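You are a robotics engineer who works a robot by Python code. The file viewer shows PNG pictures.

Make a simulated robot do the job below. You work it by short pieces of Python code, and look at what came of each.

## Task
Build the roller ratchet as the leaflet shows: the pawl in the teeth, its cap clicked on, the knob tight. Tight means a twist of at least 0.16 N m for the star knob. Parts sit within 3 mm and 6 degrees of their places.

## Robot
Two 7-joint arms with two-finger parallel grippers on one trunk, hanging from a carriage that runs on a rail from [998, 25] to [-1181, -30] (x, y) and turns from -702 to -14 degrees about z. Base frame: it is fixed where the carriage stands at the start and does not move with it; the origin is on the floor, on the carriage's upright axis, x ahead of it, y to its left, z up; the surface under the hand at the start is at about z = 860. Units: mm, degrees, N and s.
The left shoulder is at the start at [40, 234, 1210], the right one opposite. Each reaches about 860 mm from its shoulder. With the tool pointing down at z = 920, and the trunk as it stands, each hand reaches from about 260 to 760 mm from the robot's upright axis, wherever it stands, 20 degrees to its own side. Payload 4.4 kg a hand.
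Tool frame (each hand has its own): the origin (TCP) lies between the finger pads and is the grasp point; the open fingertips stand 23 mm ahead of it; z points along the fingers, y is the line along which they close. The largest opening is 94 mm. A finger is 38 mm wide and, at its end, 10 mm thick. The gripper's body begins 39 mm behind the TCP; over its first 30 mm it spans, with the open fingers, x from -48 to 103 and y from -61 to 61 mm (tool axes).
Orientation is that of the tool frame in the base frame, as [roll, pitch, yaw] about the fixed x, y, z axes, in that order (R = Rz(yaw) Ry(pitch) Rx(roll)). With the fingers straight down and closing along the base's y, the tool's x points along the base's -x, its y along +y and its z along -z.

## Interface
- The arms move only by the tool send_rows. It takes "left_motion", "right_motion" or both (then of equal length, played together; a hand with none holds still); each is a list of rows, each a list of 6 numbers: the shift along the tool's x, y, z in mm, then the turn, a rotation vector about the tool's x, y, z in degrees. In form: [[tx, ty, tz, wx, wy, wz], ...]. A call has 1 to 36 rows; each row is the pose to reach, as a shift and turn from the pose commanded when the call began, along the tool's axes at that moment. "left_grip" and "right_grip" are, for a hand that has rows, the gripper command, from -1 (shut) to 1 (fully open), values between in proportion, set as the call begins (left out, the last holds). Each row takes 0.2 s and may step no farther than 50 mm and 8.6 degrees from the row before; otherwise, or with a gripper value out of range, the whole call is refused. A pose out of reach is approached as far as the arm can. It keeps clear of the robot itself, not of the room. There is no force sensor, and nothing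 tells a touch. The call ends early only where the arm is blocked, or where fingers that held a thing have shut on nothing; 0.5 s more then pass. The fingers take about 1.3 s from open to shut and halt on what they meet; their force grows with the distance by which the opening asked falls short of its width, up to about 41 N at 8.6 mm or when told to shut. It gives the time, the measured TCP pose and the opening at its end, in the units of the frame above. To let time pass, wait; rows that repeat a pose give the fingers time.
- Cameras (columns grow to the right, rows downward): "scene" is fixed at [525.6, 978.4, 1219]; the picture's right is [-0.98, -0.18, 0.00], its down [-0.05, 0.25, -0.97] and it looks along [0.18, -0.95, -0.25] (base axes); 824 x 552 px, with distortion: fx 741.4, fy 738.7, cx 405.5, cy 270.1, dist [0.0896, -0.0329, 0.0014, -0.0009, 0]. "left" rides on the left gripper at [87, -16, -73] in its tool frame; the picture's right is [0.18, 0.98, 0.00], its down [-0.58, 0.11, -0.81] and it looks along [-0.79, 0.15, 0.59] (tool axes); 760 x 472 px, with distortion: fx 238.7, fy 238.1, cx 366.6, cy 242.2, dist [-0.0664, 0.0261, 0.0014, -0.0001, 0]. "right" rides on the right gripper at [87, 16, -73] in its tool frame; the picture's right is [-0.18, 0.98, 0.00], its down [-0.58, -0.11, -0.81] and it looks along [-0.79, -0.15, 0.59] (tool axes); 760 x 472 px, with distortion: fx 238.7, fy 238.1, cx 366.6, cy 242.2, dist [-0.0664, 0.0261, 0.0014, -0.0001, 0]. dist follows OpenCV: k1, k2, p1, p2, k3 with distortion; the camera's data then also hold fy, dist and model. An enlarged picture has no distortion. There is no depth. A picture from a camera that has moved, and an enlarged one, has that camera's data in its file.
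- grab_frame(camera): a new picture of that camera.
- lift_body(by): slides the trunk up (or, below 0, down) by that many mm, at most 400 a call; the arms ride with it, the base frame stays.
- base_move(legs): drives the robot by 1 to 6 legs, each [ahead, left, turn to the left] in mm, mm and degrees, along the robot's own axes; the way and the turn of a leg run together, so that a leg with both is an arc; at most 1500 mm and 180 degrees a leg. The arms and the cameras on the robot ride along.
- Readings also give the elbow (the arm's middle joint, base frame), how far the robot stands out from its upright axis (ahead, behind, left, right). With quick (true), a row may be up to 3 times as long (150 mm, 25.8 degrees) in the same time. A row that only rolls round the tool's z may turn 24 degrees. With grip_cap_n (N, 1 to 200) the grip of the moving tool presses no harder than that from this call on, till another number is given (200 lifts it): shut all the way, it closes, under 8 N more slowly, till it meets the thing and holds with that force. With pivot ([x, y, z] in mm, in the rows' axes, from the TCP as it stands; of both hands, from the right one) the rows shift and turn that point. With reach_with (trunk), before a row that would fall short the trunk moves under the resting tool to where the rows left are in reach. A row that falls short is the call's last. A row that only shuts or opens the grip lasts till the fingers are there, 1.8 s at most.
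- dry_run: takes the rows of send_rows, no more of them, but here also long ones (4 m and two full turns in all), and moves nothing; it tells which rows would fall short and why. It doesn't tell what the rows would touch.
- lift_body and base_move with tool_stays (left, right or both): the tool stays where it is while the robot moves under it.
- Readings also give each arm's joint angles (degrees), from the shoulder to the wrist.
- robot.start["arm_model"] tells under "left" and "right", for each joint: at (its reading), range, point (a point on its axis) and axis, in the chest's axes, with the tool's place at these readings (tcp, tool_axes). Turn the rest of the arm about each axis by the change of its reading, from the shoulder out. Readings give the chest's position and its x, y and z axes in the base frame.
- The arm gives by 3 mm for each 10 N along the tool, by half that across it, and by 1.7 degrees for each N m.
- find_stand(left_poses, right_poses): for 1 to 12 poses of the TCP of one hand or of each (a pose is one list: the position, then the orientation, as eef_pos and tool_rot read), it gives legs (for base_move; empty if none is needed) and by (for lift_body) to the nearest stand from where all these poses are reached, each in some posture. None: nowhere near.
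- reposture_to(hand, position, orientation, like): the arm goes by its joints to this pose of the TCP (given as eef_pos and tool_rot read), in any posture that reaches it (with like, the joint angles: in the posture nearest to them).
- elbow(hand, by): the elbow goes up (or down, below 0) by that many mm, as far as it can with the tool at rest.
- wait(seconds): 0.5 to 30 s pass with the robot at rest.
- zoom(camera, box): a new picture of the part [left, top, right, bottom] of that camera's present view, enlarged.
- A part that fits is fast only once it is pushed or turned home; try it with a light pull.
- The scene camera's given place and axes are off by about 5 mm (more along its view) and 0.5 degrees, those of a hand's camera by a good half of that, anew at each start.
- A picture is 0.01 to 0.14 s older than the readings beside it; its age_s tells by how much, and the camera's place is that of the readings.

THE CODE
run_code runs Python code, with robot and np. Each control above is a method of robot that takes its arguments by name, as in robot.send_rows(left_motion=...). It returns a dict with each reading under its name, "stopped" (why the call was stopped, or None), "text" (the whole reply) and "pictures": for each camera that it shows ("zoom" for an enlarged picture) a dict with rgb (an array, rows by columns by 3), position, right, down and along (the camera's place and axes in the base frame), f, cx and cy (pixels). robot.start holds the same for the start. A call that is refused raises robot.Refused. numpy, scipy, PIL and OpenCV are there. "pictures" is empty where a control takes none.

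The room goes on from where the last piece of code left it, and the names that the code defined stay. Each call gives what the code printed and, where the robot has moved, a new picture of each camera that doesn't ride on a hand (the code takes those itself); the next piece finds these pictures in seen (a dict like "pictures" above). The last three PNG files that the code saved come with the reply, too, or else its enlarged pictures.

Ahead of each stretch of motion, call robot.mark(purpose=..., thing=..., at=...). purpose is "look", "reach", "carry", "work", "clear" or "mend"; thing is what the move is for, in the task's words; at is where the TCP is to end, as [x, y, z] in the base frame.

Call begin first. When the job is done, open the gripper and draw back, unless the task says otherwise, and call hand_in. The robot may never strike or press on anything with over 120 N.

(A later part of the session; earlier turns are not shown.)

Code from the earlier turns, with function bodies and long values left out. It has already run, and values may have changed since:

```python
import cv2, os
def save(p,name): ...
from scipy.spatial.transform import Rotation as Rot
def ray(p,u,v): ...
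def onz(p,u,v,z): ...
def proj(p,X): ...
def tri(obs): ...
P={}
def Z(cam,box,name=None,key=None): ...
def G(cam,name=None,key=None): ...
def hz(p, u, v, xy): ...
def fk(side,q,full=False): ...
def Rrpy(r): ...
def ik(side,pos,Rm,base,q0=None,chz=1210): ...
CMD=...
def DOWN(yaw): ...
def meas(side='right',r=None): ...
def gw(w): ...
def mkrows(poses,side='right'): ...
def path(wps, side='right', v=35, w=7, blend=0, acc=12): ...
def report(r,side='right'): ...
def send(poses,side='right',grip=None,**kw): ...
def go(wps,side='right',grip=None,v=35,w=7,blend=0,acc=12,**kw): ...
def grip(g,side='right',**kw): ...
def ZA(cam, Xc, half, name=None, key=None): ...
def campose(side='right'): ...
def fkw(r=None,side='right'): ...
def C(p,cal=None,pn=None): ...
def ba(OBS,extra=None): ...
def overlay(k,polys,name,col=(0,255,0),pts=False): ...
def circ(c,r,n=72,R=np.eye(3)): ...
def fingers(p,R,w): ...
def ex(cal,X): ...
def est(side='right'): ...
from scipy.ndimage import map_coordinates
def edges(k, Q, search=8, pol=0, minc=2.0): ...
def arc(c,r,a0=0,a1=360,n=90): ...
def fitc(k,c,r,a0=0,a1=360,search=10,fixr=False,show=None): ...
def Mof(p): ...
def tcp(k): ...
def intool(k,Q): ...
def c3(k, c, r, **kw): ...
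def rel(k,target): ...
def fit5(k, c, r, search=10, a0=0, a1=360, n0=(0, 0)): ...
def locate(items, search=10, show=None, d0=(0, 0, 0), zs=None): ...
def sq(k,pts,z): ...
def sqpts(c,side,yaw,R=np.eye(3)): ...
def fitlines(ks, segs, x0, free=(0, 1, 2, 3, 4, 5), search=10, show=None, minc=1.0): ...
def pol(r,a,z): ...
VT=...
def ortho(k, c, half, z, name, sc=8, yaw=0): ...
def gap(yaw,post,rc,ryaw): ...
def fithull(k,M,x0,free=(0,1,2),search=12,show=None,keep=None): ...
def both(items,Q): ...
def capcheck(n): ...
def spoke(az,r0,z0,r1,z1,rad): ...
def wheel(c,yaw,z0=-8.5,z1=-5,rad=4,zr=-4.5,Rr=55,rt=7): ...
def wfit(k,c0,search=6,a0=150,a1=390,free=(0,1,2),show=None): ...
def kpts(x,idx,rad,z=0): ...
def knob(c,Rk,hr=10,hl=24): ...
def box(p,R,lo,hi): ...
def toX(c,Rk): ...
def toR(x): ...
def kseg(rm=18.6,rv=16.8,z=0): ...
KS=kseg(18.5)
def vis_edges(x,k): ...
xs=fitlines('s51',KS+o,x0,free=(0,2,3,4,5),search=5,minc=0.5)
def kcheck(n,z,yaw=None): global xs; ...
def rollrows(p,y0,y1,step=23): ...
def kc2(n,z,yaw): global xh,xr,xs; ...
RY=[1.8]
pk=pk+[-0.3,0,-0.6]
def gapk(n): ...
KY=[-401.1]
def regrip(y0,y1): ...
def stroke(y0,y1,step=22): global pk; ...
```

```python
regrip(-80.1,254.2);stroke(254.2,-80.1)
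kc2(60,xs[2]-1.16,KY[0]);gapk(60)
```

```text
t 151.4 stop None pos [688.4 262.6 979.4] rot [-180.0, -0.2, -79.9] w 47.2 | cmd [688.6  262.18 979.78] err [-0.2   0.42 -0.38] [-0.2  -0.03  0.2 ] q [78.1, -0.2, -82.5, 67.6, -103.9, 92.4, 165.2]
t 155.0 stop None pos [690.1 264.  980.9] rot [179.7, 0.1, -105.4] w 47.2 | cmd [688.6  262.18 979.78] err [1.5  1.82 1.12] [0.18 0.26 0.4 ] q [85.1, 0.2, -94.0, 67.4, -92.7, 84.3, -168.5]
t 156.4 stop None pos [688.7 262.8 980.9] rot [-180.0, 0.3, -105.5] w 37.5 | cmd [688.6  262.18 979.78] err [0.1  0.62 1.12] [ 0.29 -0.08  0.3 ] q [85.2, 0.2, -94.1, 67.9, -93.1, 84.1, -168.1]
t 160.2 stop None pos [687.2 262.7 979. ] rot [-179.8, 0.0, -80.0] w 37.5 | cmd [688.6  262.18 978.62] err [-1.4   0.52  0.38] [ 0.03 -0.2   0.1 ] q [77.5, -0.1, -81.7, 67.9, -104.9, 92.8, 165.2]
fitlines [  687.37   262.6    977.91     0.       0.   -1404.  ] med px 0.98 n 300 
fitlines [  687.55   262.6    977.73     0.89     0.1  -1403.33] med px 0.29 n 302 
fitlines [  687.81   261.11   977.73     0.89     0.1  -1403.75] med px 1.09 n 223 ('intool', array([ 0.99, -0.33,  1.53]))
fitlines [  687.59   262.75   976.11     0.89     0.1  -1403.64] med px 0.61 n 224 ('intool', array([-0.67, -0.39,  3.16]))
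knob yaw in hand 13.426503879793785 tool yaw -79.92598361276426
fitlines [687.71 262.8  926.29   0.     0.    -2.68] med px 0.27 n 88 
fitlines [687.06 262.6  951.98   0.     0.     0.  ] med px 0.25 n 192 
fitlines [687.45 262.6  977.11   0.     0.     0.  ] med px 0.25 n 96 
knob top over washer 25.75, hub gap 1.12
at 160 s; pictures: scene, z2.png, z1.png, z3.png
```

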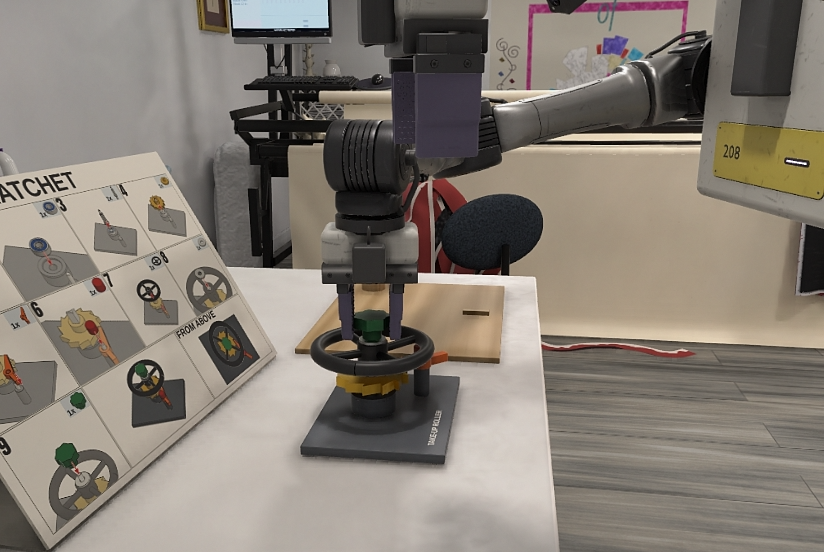

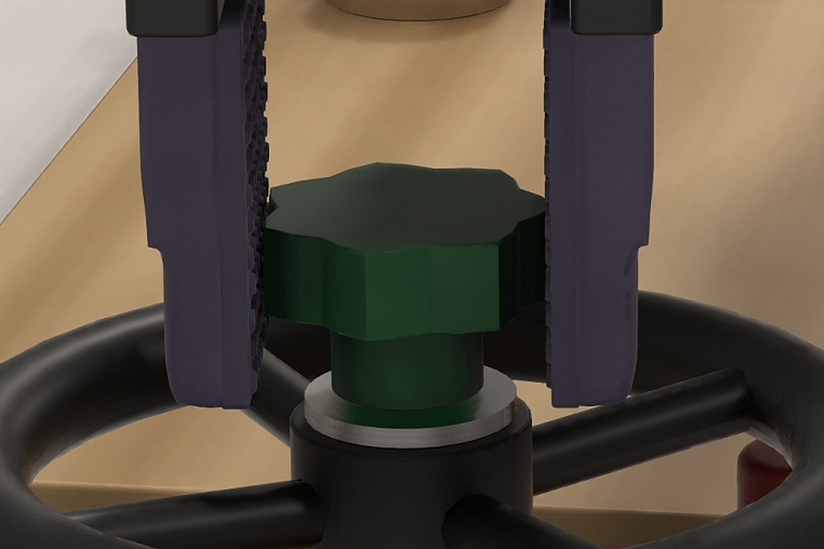

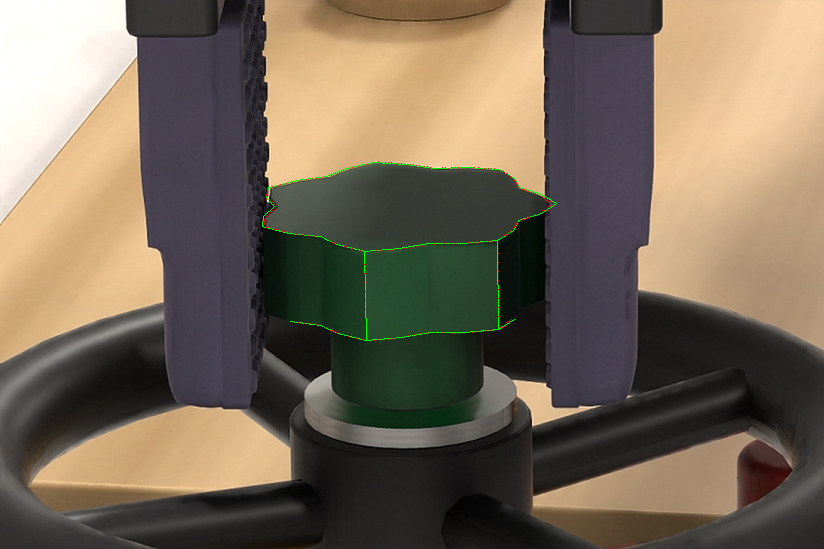

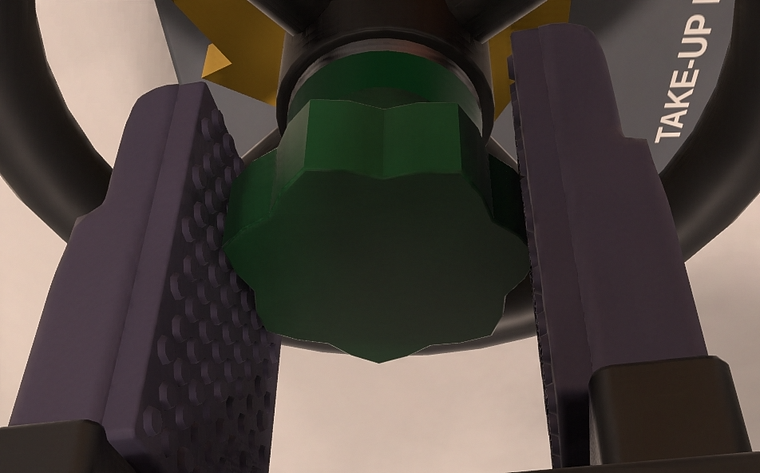

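```python
NN=[61]
def inhand():
    k='r%d'%NN[0];NN[0]+=1
    Z('right',[285,175,455,290],'z3.png',k);p,R=tcp(k);ty=np.degrees(np.arctan2(R[1,0],R[0,0]))
    im=cv2.GaussianBlur(P[k]['rgb'].astype(np.float32),(0,0),2.0);g=np.sqrt((cv2.Sobel(im,-1,1,0)**2+cv2.Sobel(im,-1,0,1)**2).sum(2));g=np.sqrt(g)
    M=np.concatenate([np.linspace(a,b,6) for a,b in KS]);cc=C(k);best=[]
    for dy in np.arange(0,51.4,1.5):
        Q=M@Rot.from_euler('z',ty+dy,degrees=True).as_matrix().T
        uv=proj(cc,Q+p+R@[-0.8,-0.3,2.7])
        for du in range(-15,16,3):
            for dv in range(-18,19,3):
                best.append((map_coordinates(g,[uv[:,1]+dv,uv[:,0]+du],order=0).mean(),dy,du,dv))
    sc,dy,du,dv=max(best);c=p+R@[-0.8,-0.3,2.7];u0=proj(cc,c)[0];c=onz(cc,u0[0]+du,u0[1]+dv,c[2])
    x=fitlines(k,KS,[*c,0,0,ty+dy],free=(0,1,2,5),search=5,show={k:'z3.png'},minc=0.5)
    a=(x[5]-ty)%(360/7);print('  in-hand yaw %.2f, knob world yaw %.2f, tool %.2f'%(a,x[5]%(360/7),ty));return a
regrip(-80.1,254.2);a0=inhand()
Y=254.2
for d in(125,35,35,30,25,25,25,25):
    r=stroke(Y,Y-d,step=18);Y-=d
    a=inhand();e=np.degrees(Rot.from_matrix(meas()[1]@CMD['right'][1].T).as_rotvec())[2]
    if abs((a-a0+25.7)%51.43-25.7)>2 or e>0.65 or r['stopped']: break
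print(Y)
ZA('scene',[687,263,950],60,'z2.png','s70')
```

```text
t 161.0 stop None pos [687.2 262.8 979. ] rot [-179.8, 0.0, -80.0] w 47.5 | cmd [688.6  262.18 978.62] err [-1.4   0.62  0.38] [ 0.03 -0.2   0.1 ] q [77.5, -0.2, -81.7, 67.9, -104.9, 92.8, 165.3]
t 164.7 stop None pos [688.5 263.8 979.6] rot [179.9, 0.1, -105.7] w 47.5 | cmd [688.6  262.18 978.62] err [-0.1   1.62  0.98] [0.12 0.07 0.1 ] q [85.0, 0.1, -94.1, 67.6, -93.1, 84.2, -168.2]
t 166.0 stop None pos [688.3 263.5 977.7] rot [179.9, 0.1, -105.7] w 37.5 | cmd [688.6  262.18 978.62] err [-0.3   1.32 -0.92] [0.12 0.07 0.1 ] q [85.0, 0.0, -94.1, 67.6, -93.1, 84.2, -168.2]
fitlines [689.03 262.21 977.49   0.     0.   -66.7 ] med px 0.52 n 224 ('intool', array([ 0.05, -0.38,  2.14]))
  in-hand yaw 38.69, knob world yaw 36.16, tool -105.39
t 168.2 stop None pos [689.8 263.  978.4] rot [-180.0, 0.1, 129.5] w 37.6 | cmd [688.6  262.18 978.18] err [1.2  0.82 0.22] [-0.08 -0.06  0.3 ] q [82.8, 0.3, -90.6, 67.8, -96.4, 86.8, -43.3]
fitlines [689.12 263.03 975.77   0.     0.   170.25] med px 0.52 n 224 ('intool', array([-0.31, -0.28,  1.93]))
  in-hand yaw 40.75, knob world yaw 15.96, tool 129.49
129.2
at 168 s; pictures: scene, z3.png, z2.png
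```

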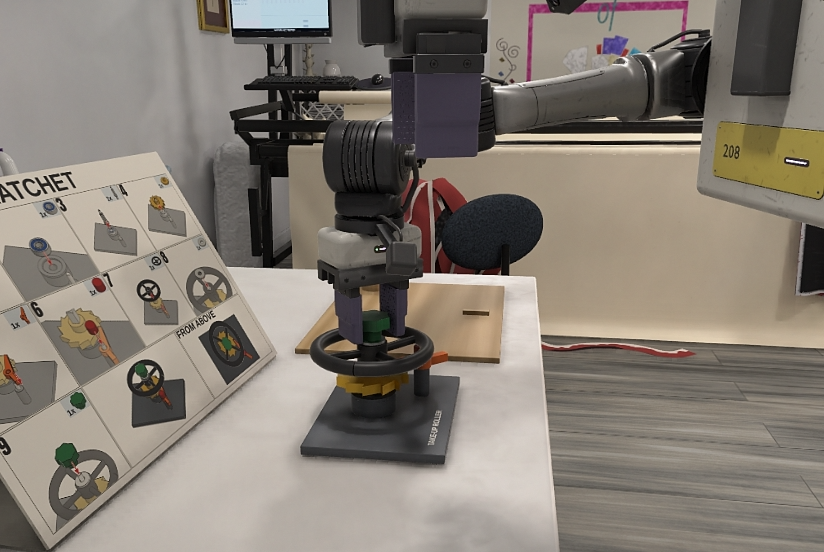

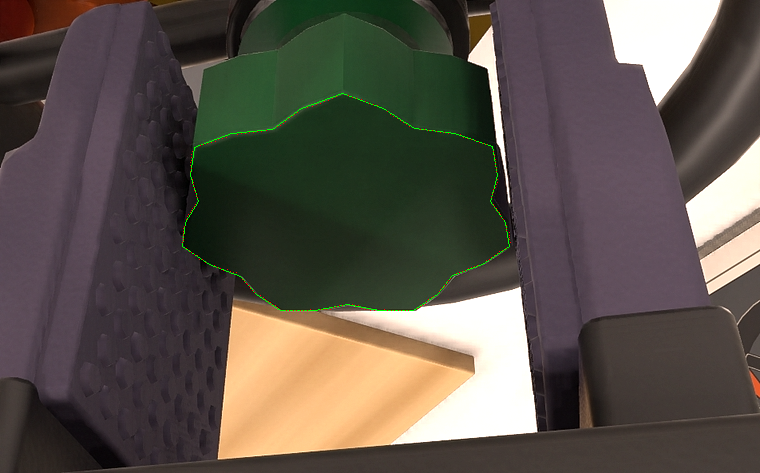

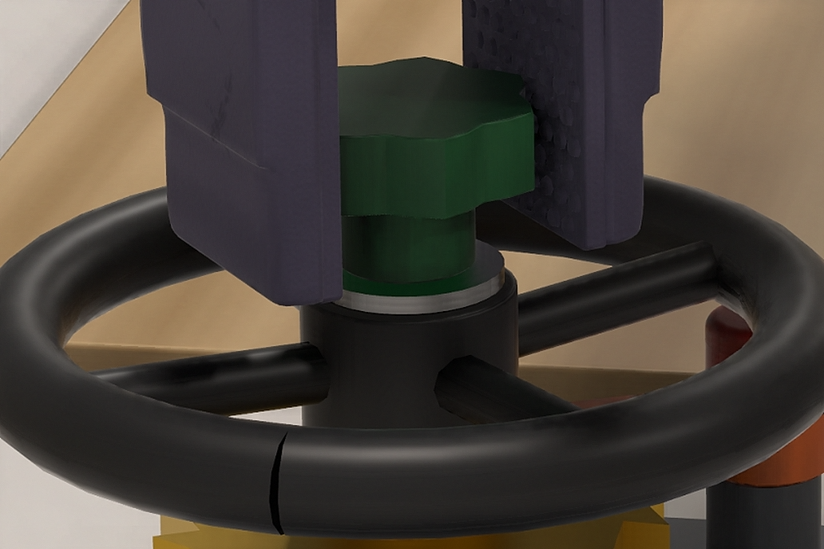

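```python
def nudge(d,n=3,**kw):
    global Y
    r=send([(pk,DOWN(Y-d*(i+1)/n)) for i in range(n)],**kw);Y-=d
    a=inhand()
    k='s%dr'%NN[0];ZA('scene',[687,263,912],48,None,k)
    xr=fitlines(k,VT,[687.5,262.8,926.3,0,0,RY[0]],free=(0,2,5),search=10);RY[0]=xr[5]
    return a
nudge(12)
ZA('scene',[687,263,950],60,'z2.png','s71')
```

```text
t 169.2 stop None pos [689.  262.3 977.7] rot [179.9, 0.0, 117.7] w 36.9 | cmd [688.6  262.18 978.18] err [ 0.4   0.12 -0.48] [ 0.05 -0.09  0.5 ] q [82.5, 0.3, -90.3, 67.9, -96.9, 86.8, -31.5]
fitlines [687.92 261.74 977.39   0.     0.   118.46] med px 0.64 n 224 ('intool', array([-1.28, -0.33,  1.14]))
  in-hand yaw 0.70, knob world yaw 15.60, tool 117.76
fitlines [687.6  262.8  926.29   0.     0.    -2.85] med px 0.27 n 88
at 169 s; pictures: scene, z3.png, z2.png
```

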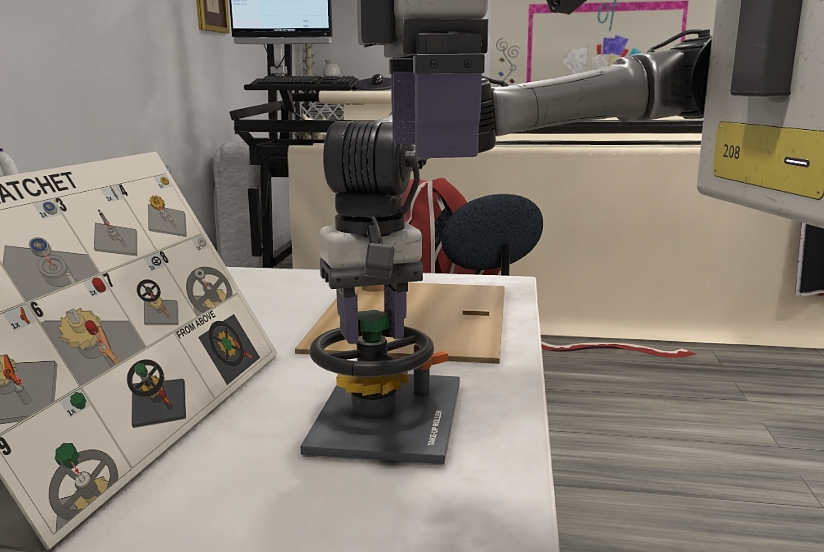

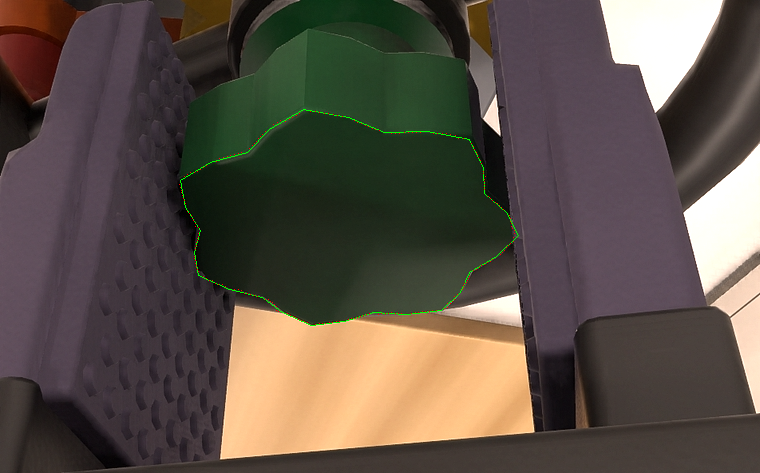

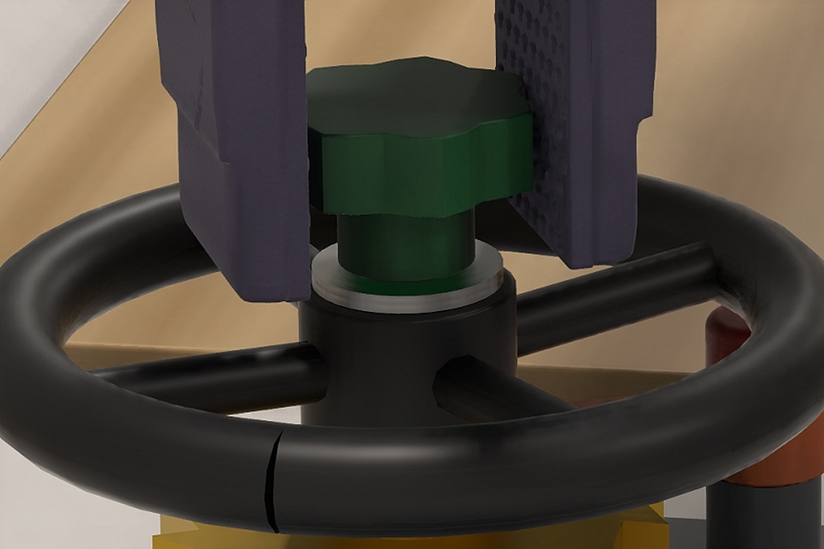

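```python
nudge(10,n=5,grip=-1,grip_cap_n=18)
kc2(72,977.2,15.3);gapk(72)
ZA('scene',[687,263,955],18,'z1.png','s72b')
```

```text
t 170.5 stop None pos [689.  262.5 977.6] rot [179.8, 0.0, 108.0] w 36.3 | cmd [688.6  262.18 978.18] err [ 0.4   0.32 -0.58] [ 0.06 -0.19  0.8 ] q [82.4, 0.2, -90.1, 67.8, -97.2, 87.0, -21.7]
fitlines [687.86 260.92 977.02   0.     0.   110.19] med px 0.49 n 224 ('intool', array([-1.28, -0.31,  1.03]))
  in-hand yaw 2.22, knob world yaw 7.33, tool 107.97
fitlines [687.6  262.8  926.24   0.     0.    -3.22] med px 0.26 n 87 
fitlines [687.05 262.6  977.33   0.     0.    15.3 ] med px 1.00 n 258 
fitlines [687.55 262.6  977.18   0.52   0.17   7.7 ] med px 0.36 n 294 
fitlines [687.86 261.15 977.18   0.52   0.17   7.27] med px 0.76 n 224 ('intool', array([-1.06, -0.23,  0.87]))
fitlines [687.87 261.46 977.43   0.52   0.17   7.41] med px 0.84 n 224 ('intool', array([-0.77, -0.12,  0.61]))
knob yaw in hand 2.2924448698750552 tool yaw 107.97126306291922
fitlines [687.6  262.8  926.24   0.     0.    -3.23] med px 0.26 n 89 
fitlines [687.53 262.6  951.78   0.     0.     0.  ] med px 0.01 n 191 
fitlines [687.67 262.6  976.53   0.     0.     0.  ] med px 0.30 n 96 
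knob top over washer 25.40, hub gap 0.75
at 170 s; pictures: scene, z2.png, z3.png, z1.png
```

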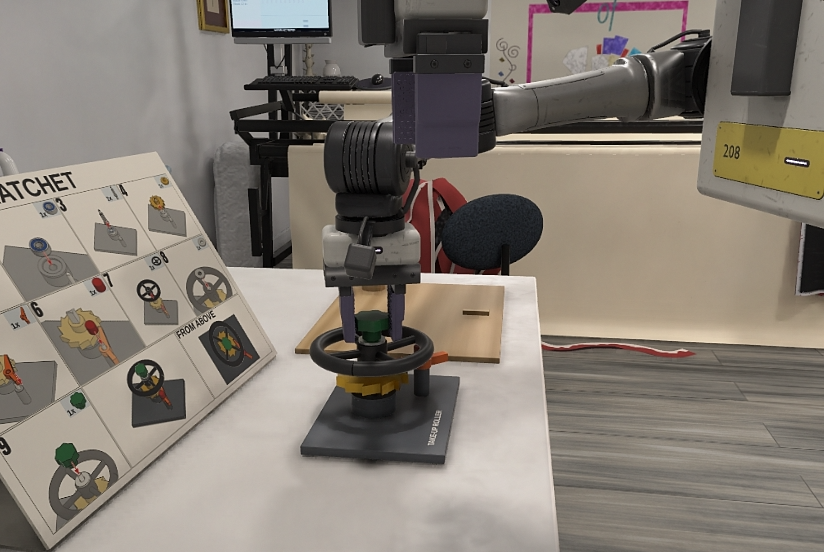

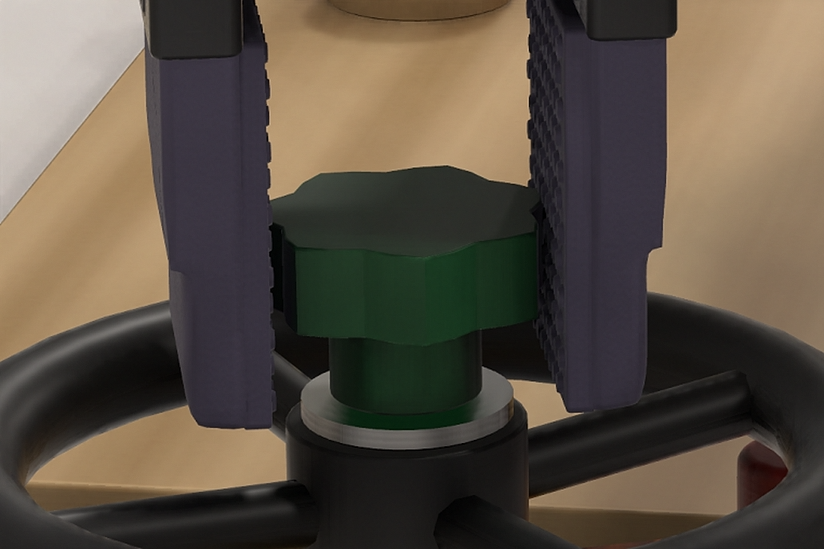

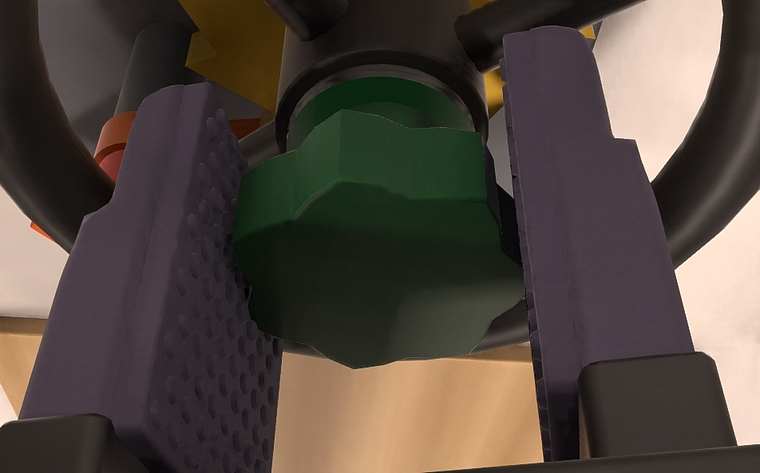

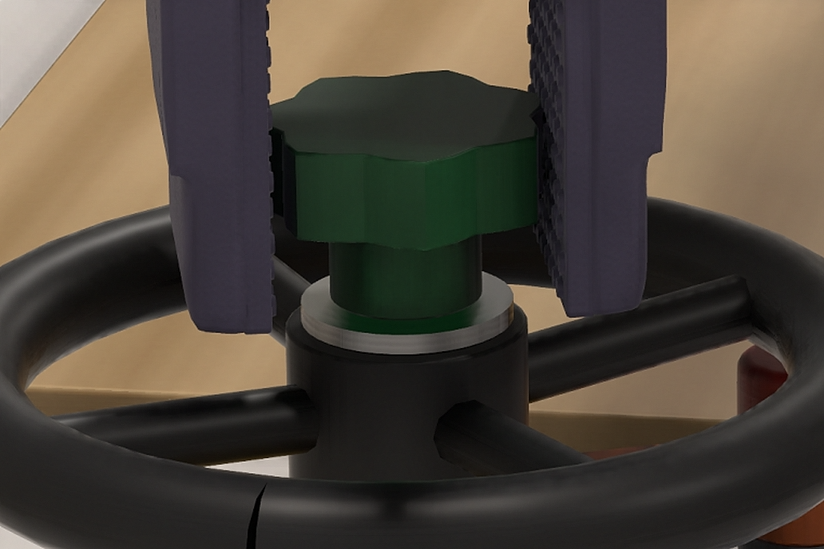

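```python
robot.mark(purpose='clear',thing='star knob',at=[675,120,1100])
r=grip(1,grip_cap_n=200)
p,R=tcp(G('right'));print('tool yaw unloaded',np.degrees(np.arctan2(R[1,0],R[0,0])))
r=go([(pk+[0,0,50],None),([675,120,1100],None)],v=30,blend=8)
kcheck(73,977.2,7.5);gapk(73)
ZA('scene',[675,255,930],85,'z1.png','s74');ZA('right',[675,245,930],85,'z2.png','r74');ZA('left',[680,250,935],90,'z3.png','l74')
fitlines('s74',VT,[687.5,262.8,926.3,0,0,RY[0]],free=(0,2,3,4,5),search=6)
```

```text
t 171.6 stop None pos [688.8 262.6 978. ] rot [179.7, 0.0, 107.4] w 93.7 | cmd [688.6  262.18 978.18] err [ 0.2   0.42 -0.18] [ 0.09 -0.29  0.2 ] q [82.4, 0.2, -90.1, 67.8, -97.2, 87.0, -21.2]
tool yaw unloaded 107.62082468821392
t 174.1 stop None pos [ 674.7  118.6 1100.4] rot [179.6, 0.0, 107.4] w 93.7 | cmd [ 675.  120. 1100.] err [-0.3 -1.4  0.4] [ 0.12 -0.38  0.2 ] q [91.1, 23.1, -83.1, 98.9, -88.1, 97.0, -13.1]
fitlines [687.14 262.6  977.15   0.     0.     7.5 ] med px 0.98 n 312 
fitlines [687.39 262.6  977.14   0.32  -0.14   9.66] med px 0.57 n 312 
fitlines [687.45 262.6  951.81   0.     0.     0.  ] med px 0.00 n 192 
fitlines [687.57 262.6  976.55   0.     0.     0.  ] med px 0.50 n 96 
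knob top over washer 25.33, hub gap 0.74
Traceback (most recent call last):
  File "code98", line 7, in <module>
    ZA('scene',[675,255,930],85,'z1.png','s74');ZA('right',[675,245,930],85,'z2.png','r74');ZA('left',[680,250,935],90,'z3.png','l74')
                                                ~~^^^^^^^^^^^^^^^^^^^^^^^^^^^^^^^^^^^^^^^^^
  File "code15", line 57, in ZA
    return Z(cam,box,name,key)
  File "code12", line 6, in Z
    z=robot.zoom(camera=cam,box=[int(round(b)) for b in box])['pictures']['zoom']; z['cam']=cam; z['pid']=PID[0]
      ~~~~~~~~~~^^^^^^^^^^^^^^^^^^^^^^^^^^^^^^^^^^^^^^^^^^^^^
Refused: -155 is not a number from 0 to 472
at 174 s; pictures: scene, z2.png, z1.png
```

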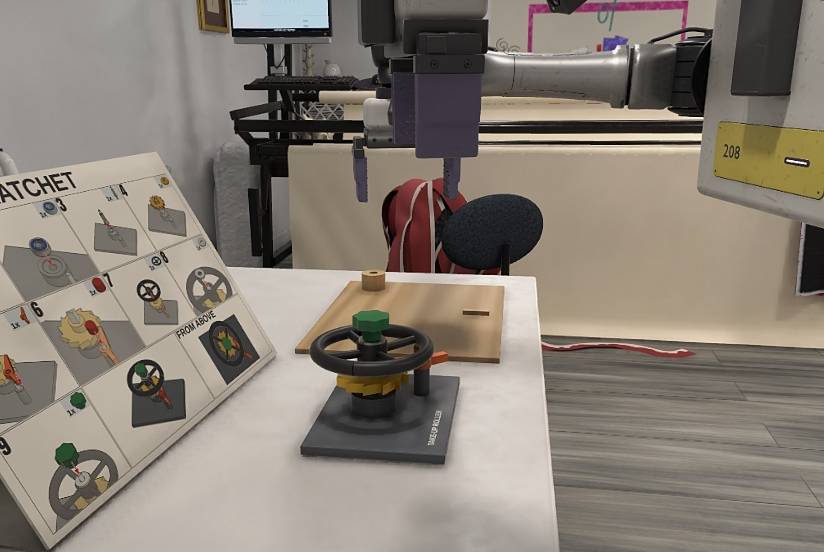

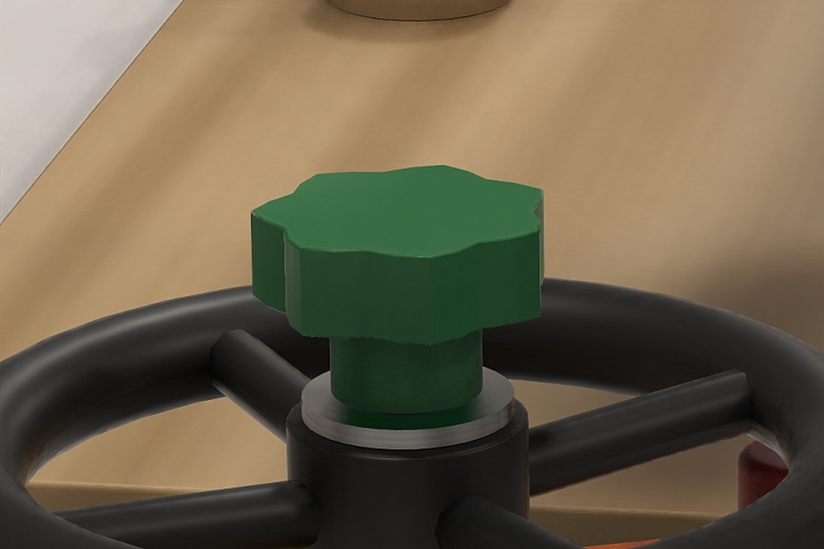

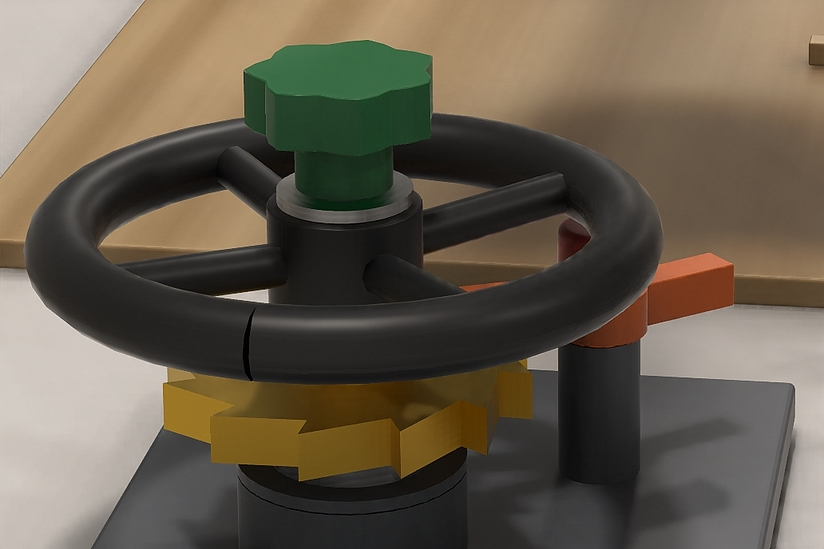

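```python
xr=fitlines('s74',VT,[687.5,262.8,926.3,0,0,RY[0]],free=(0,2,3,4,5),search=6)
TL=[([32,4.5,0],[32,-4.5,0]),([32,4.5,0],[14,4.5,0]),([32,-4.5,0],[14,-4.5,0]),([32,-4.5,0],[32,-4.5,-10]),([32,-4.5,-10],[12,-4.5,-10])]
for k in('s35','s74'): fitlines(k,TL,[641.7,215.6,914.3,0,0,222],free=(0,5),search=8)
ZA('left',[680,240,925],70,'z1.png','l74')
ZA('scene',[645,216,918],30,'z2.png','s75')
overlay('s75',[arc([642.04,216.04,915.35+12],9),arc([642.04,216.04,915.35+14],7)],'z2.png')
G('scene','z3.png')
```

```text
fitlines [687.57 262.8  926.29   0.18   0.02  -2.23] med px 0.25 n 93 
fitlines [642.1  215.6  914.3    0.     0.   223.55] med px 0.64 n 40 
fitlines [641.21 215.6  914.3    0.     0.   224.31] med px 0.53 n 40
at 174 s; pictures: z1.png, z2.png, z3.png
```

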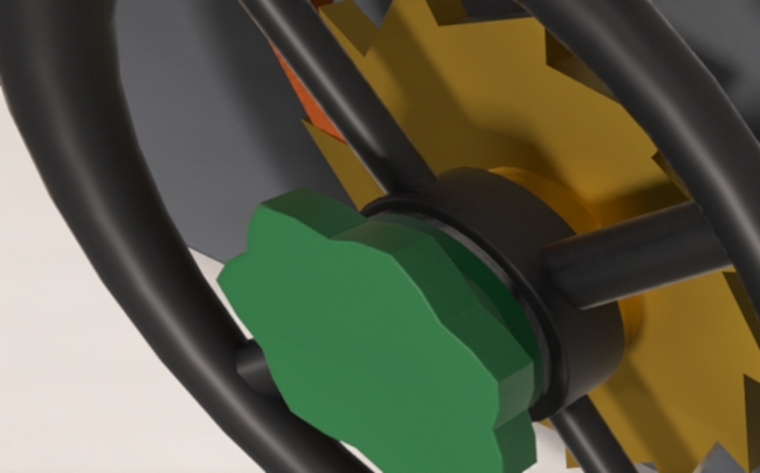

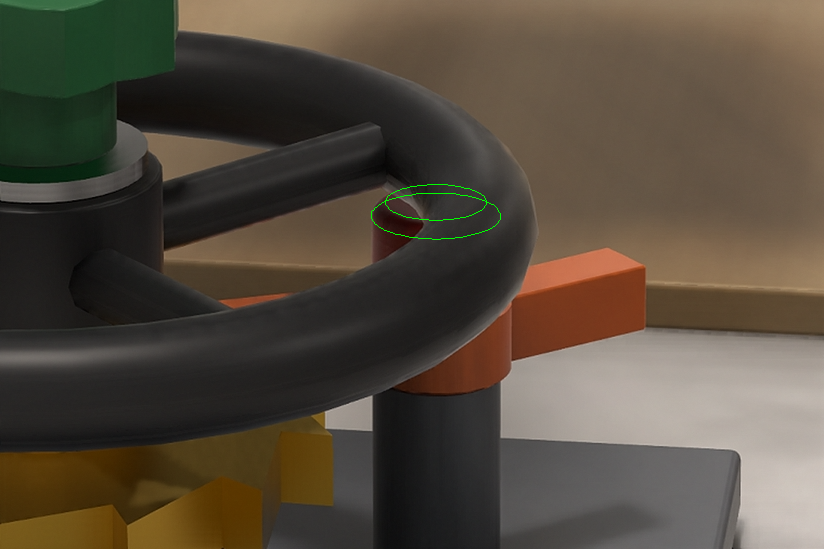

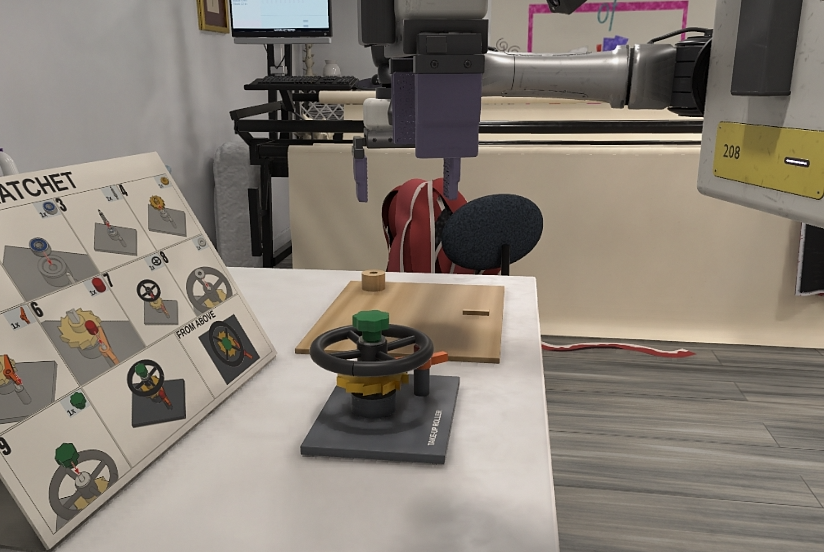

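Request:
hand_in()

```text
Handed in.
```

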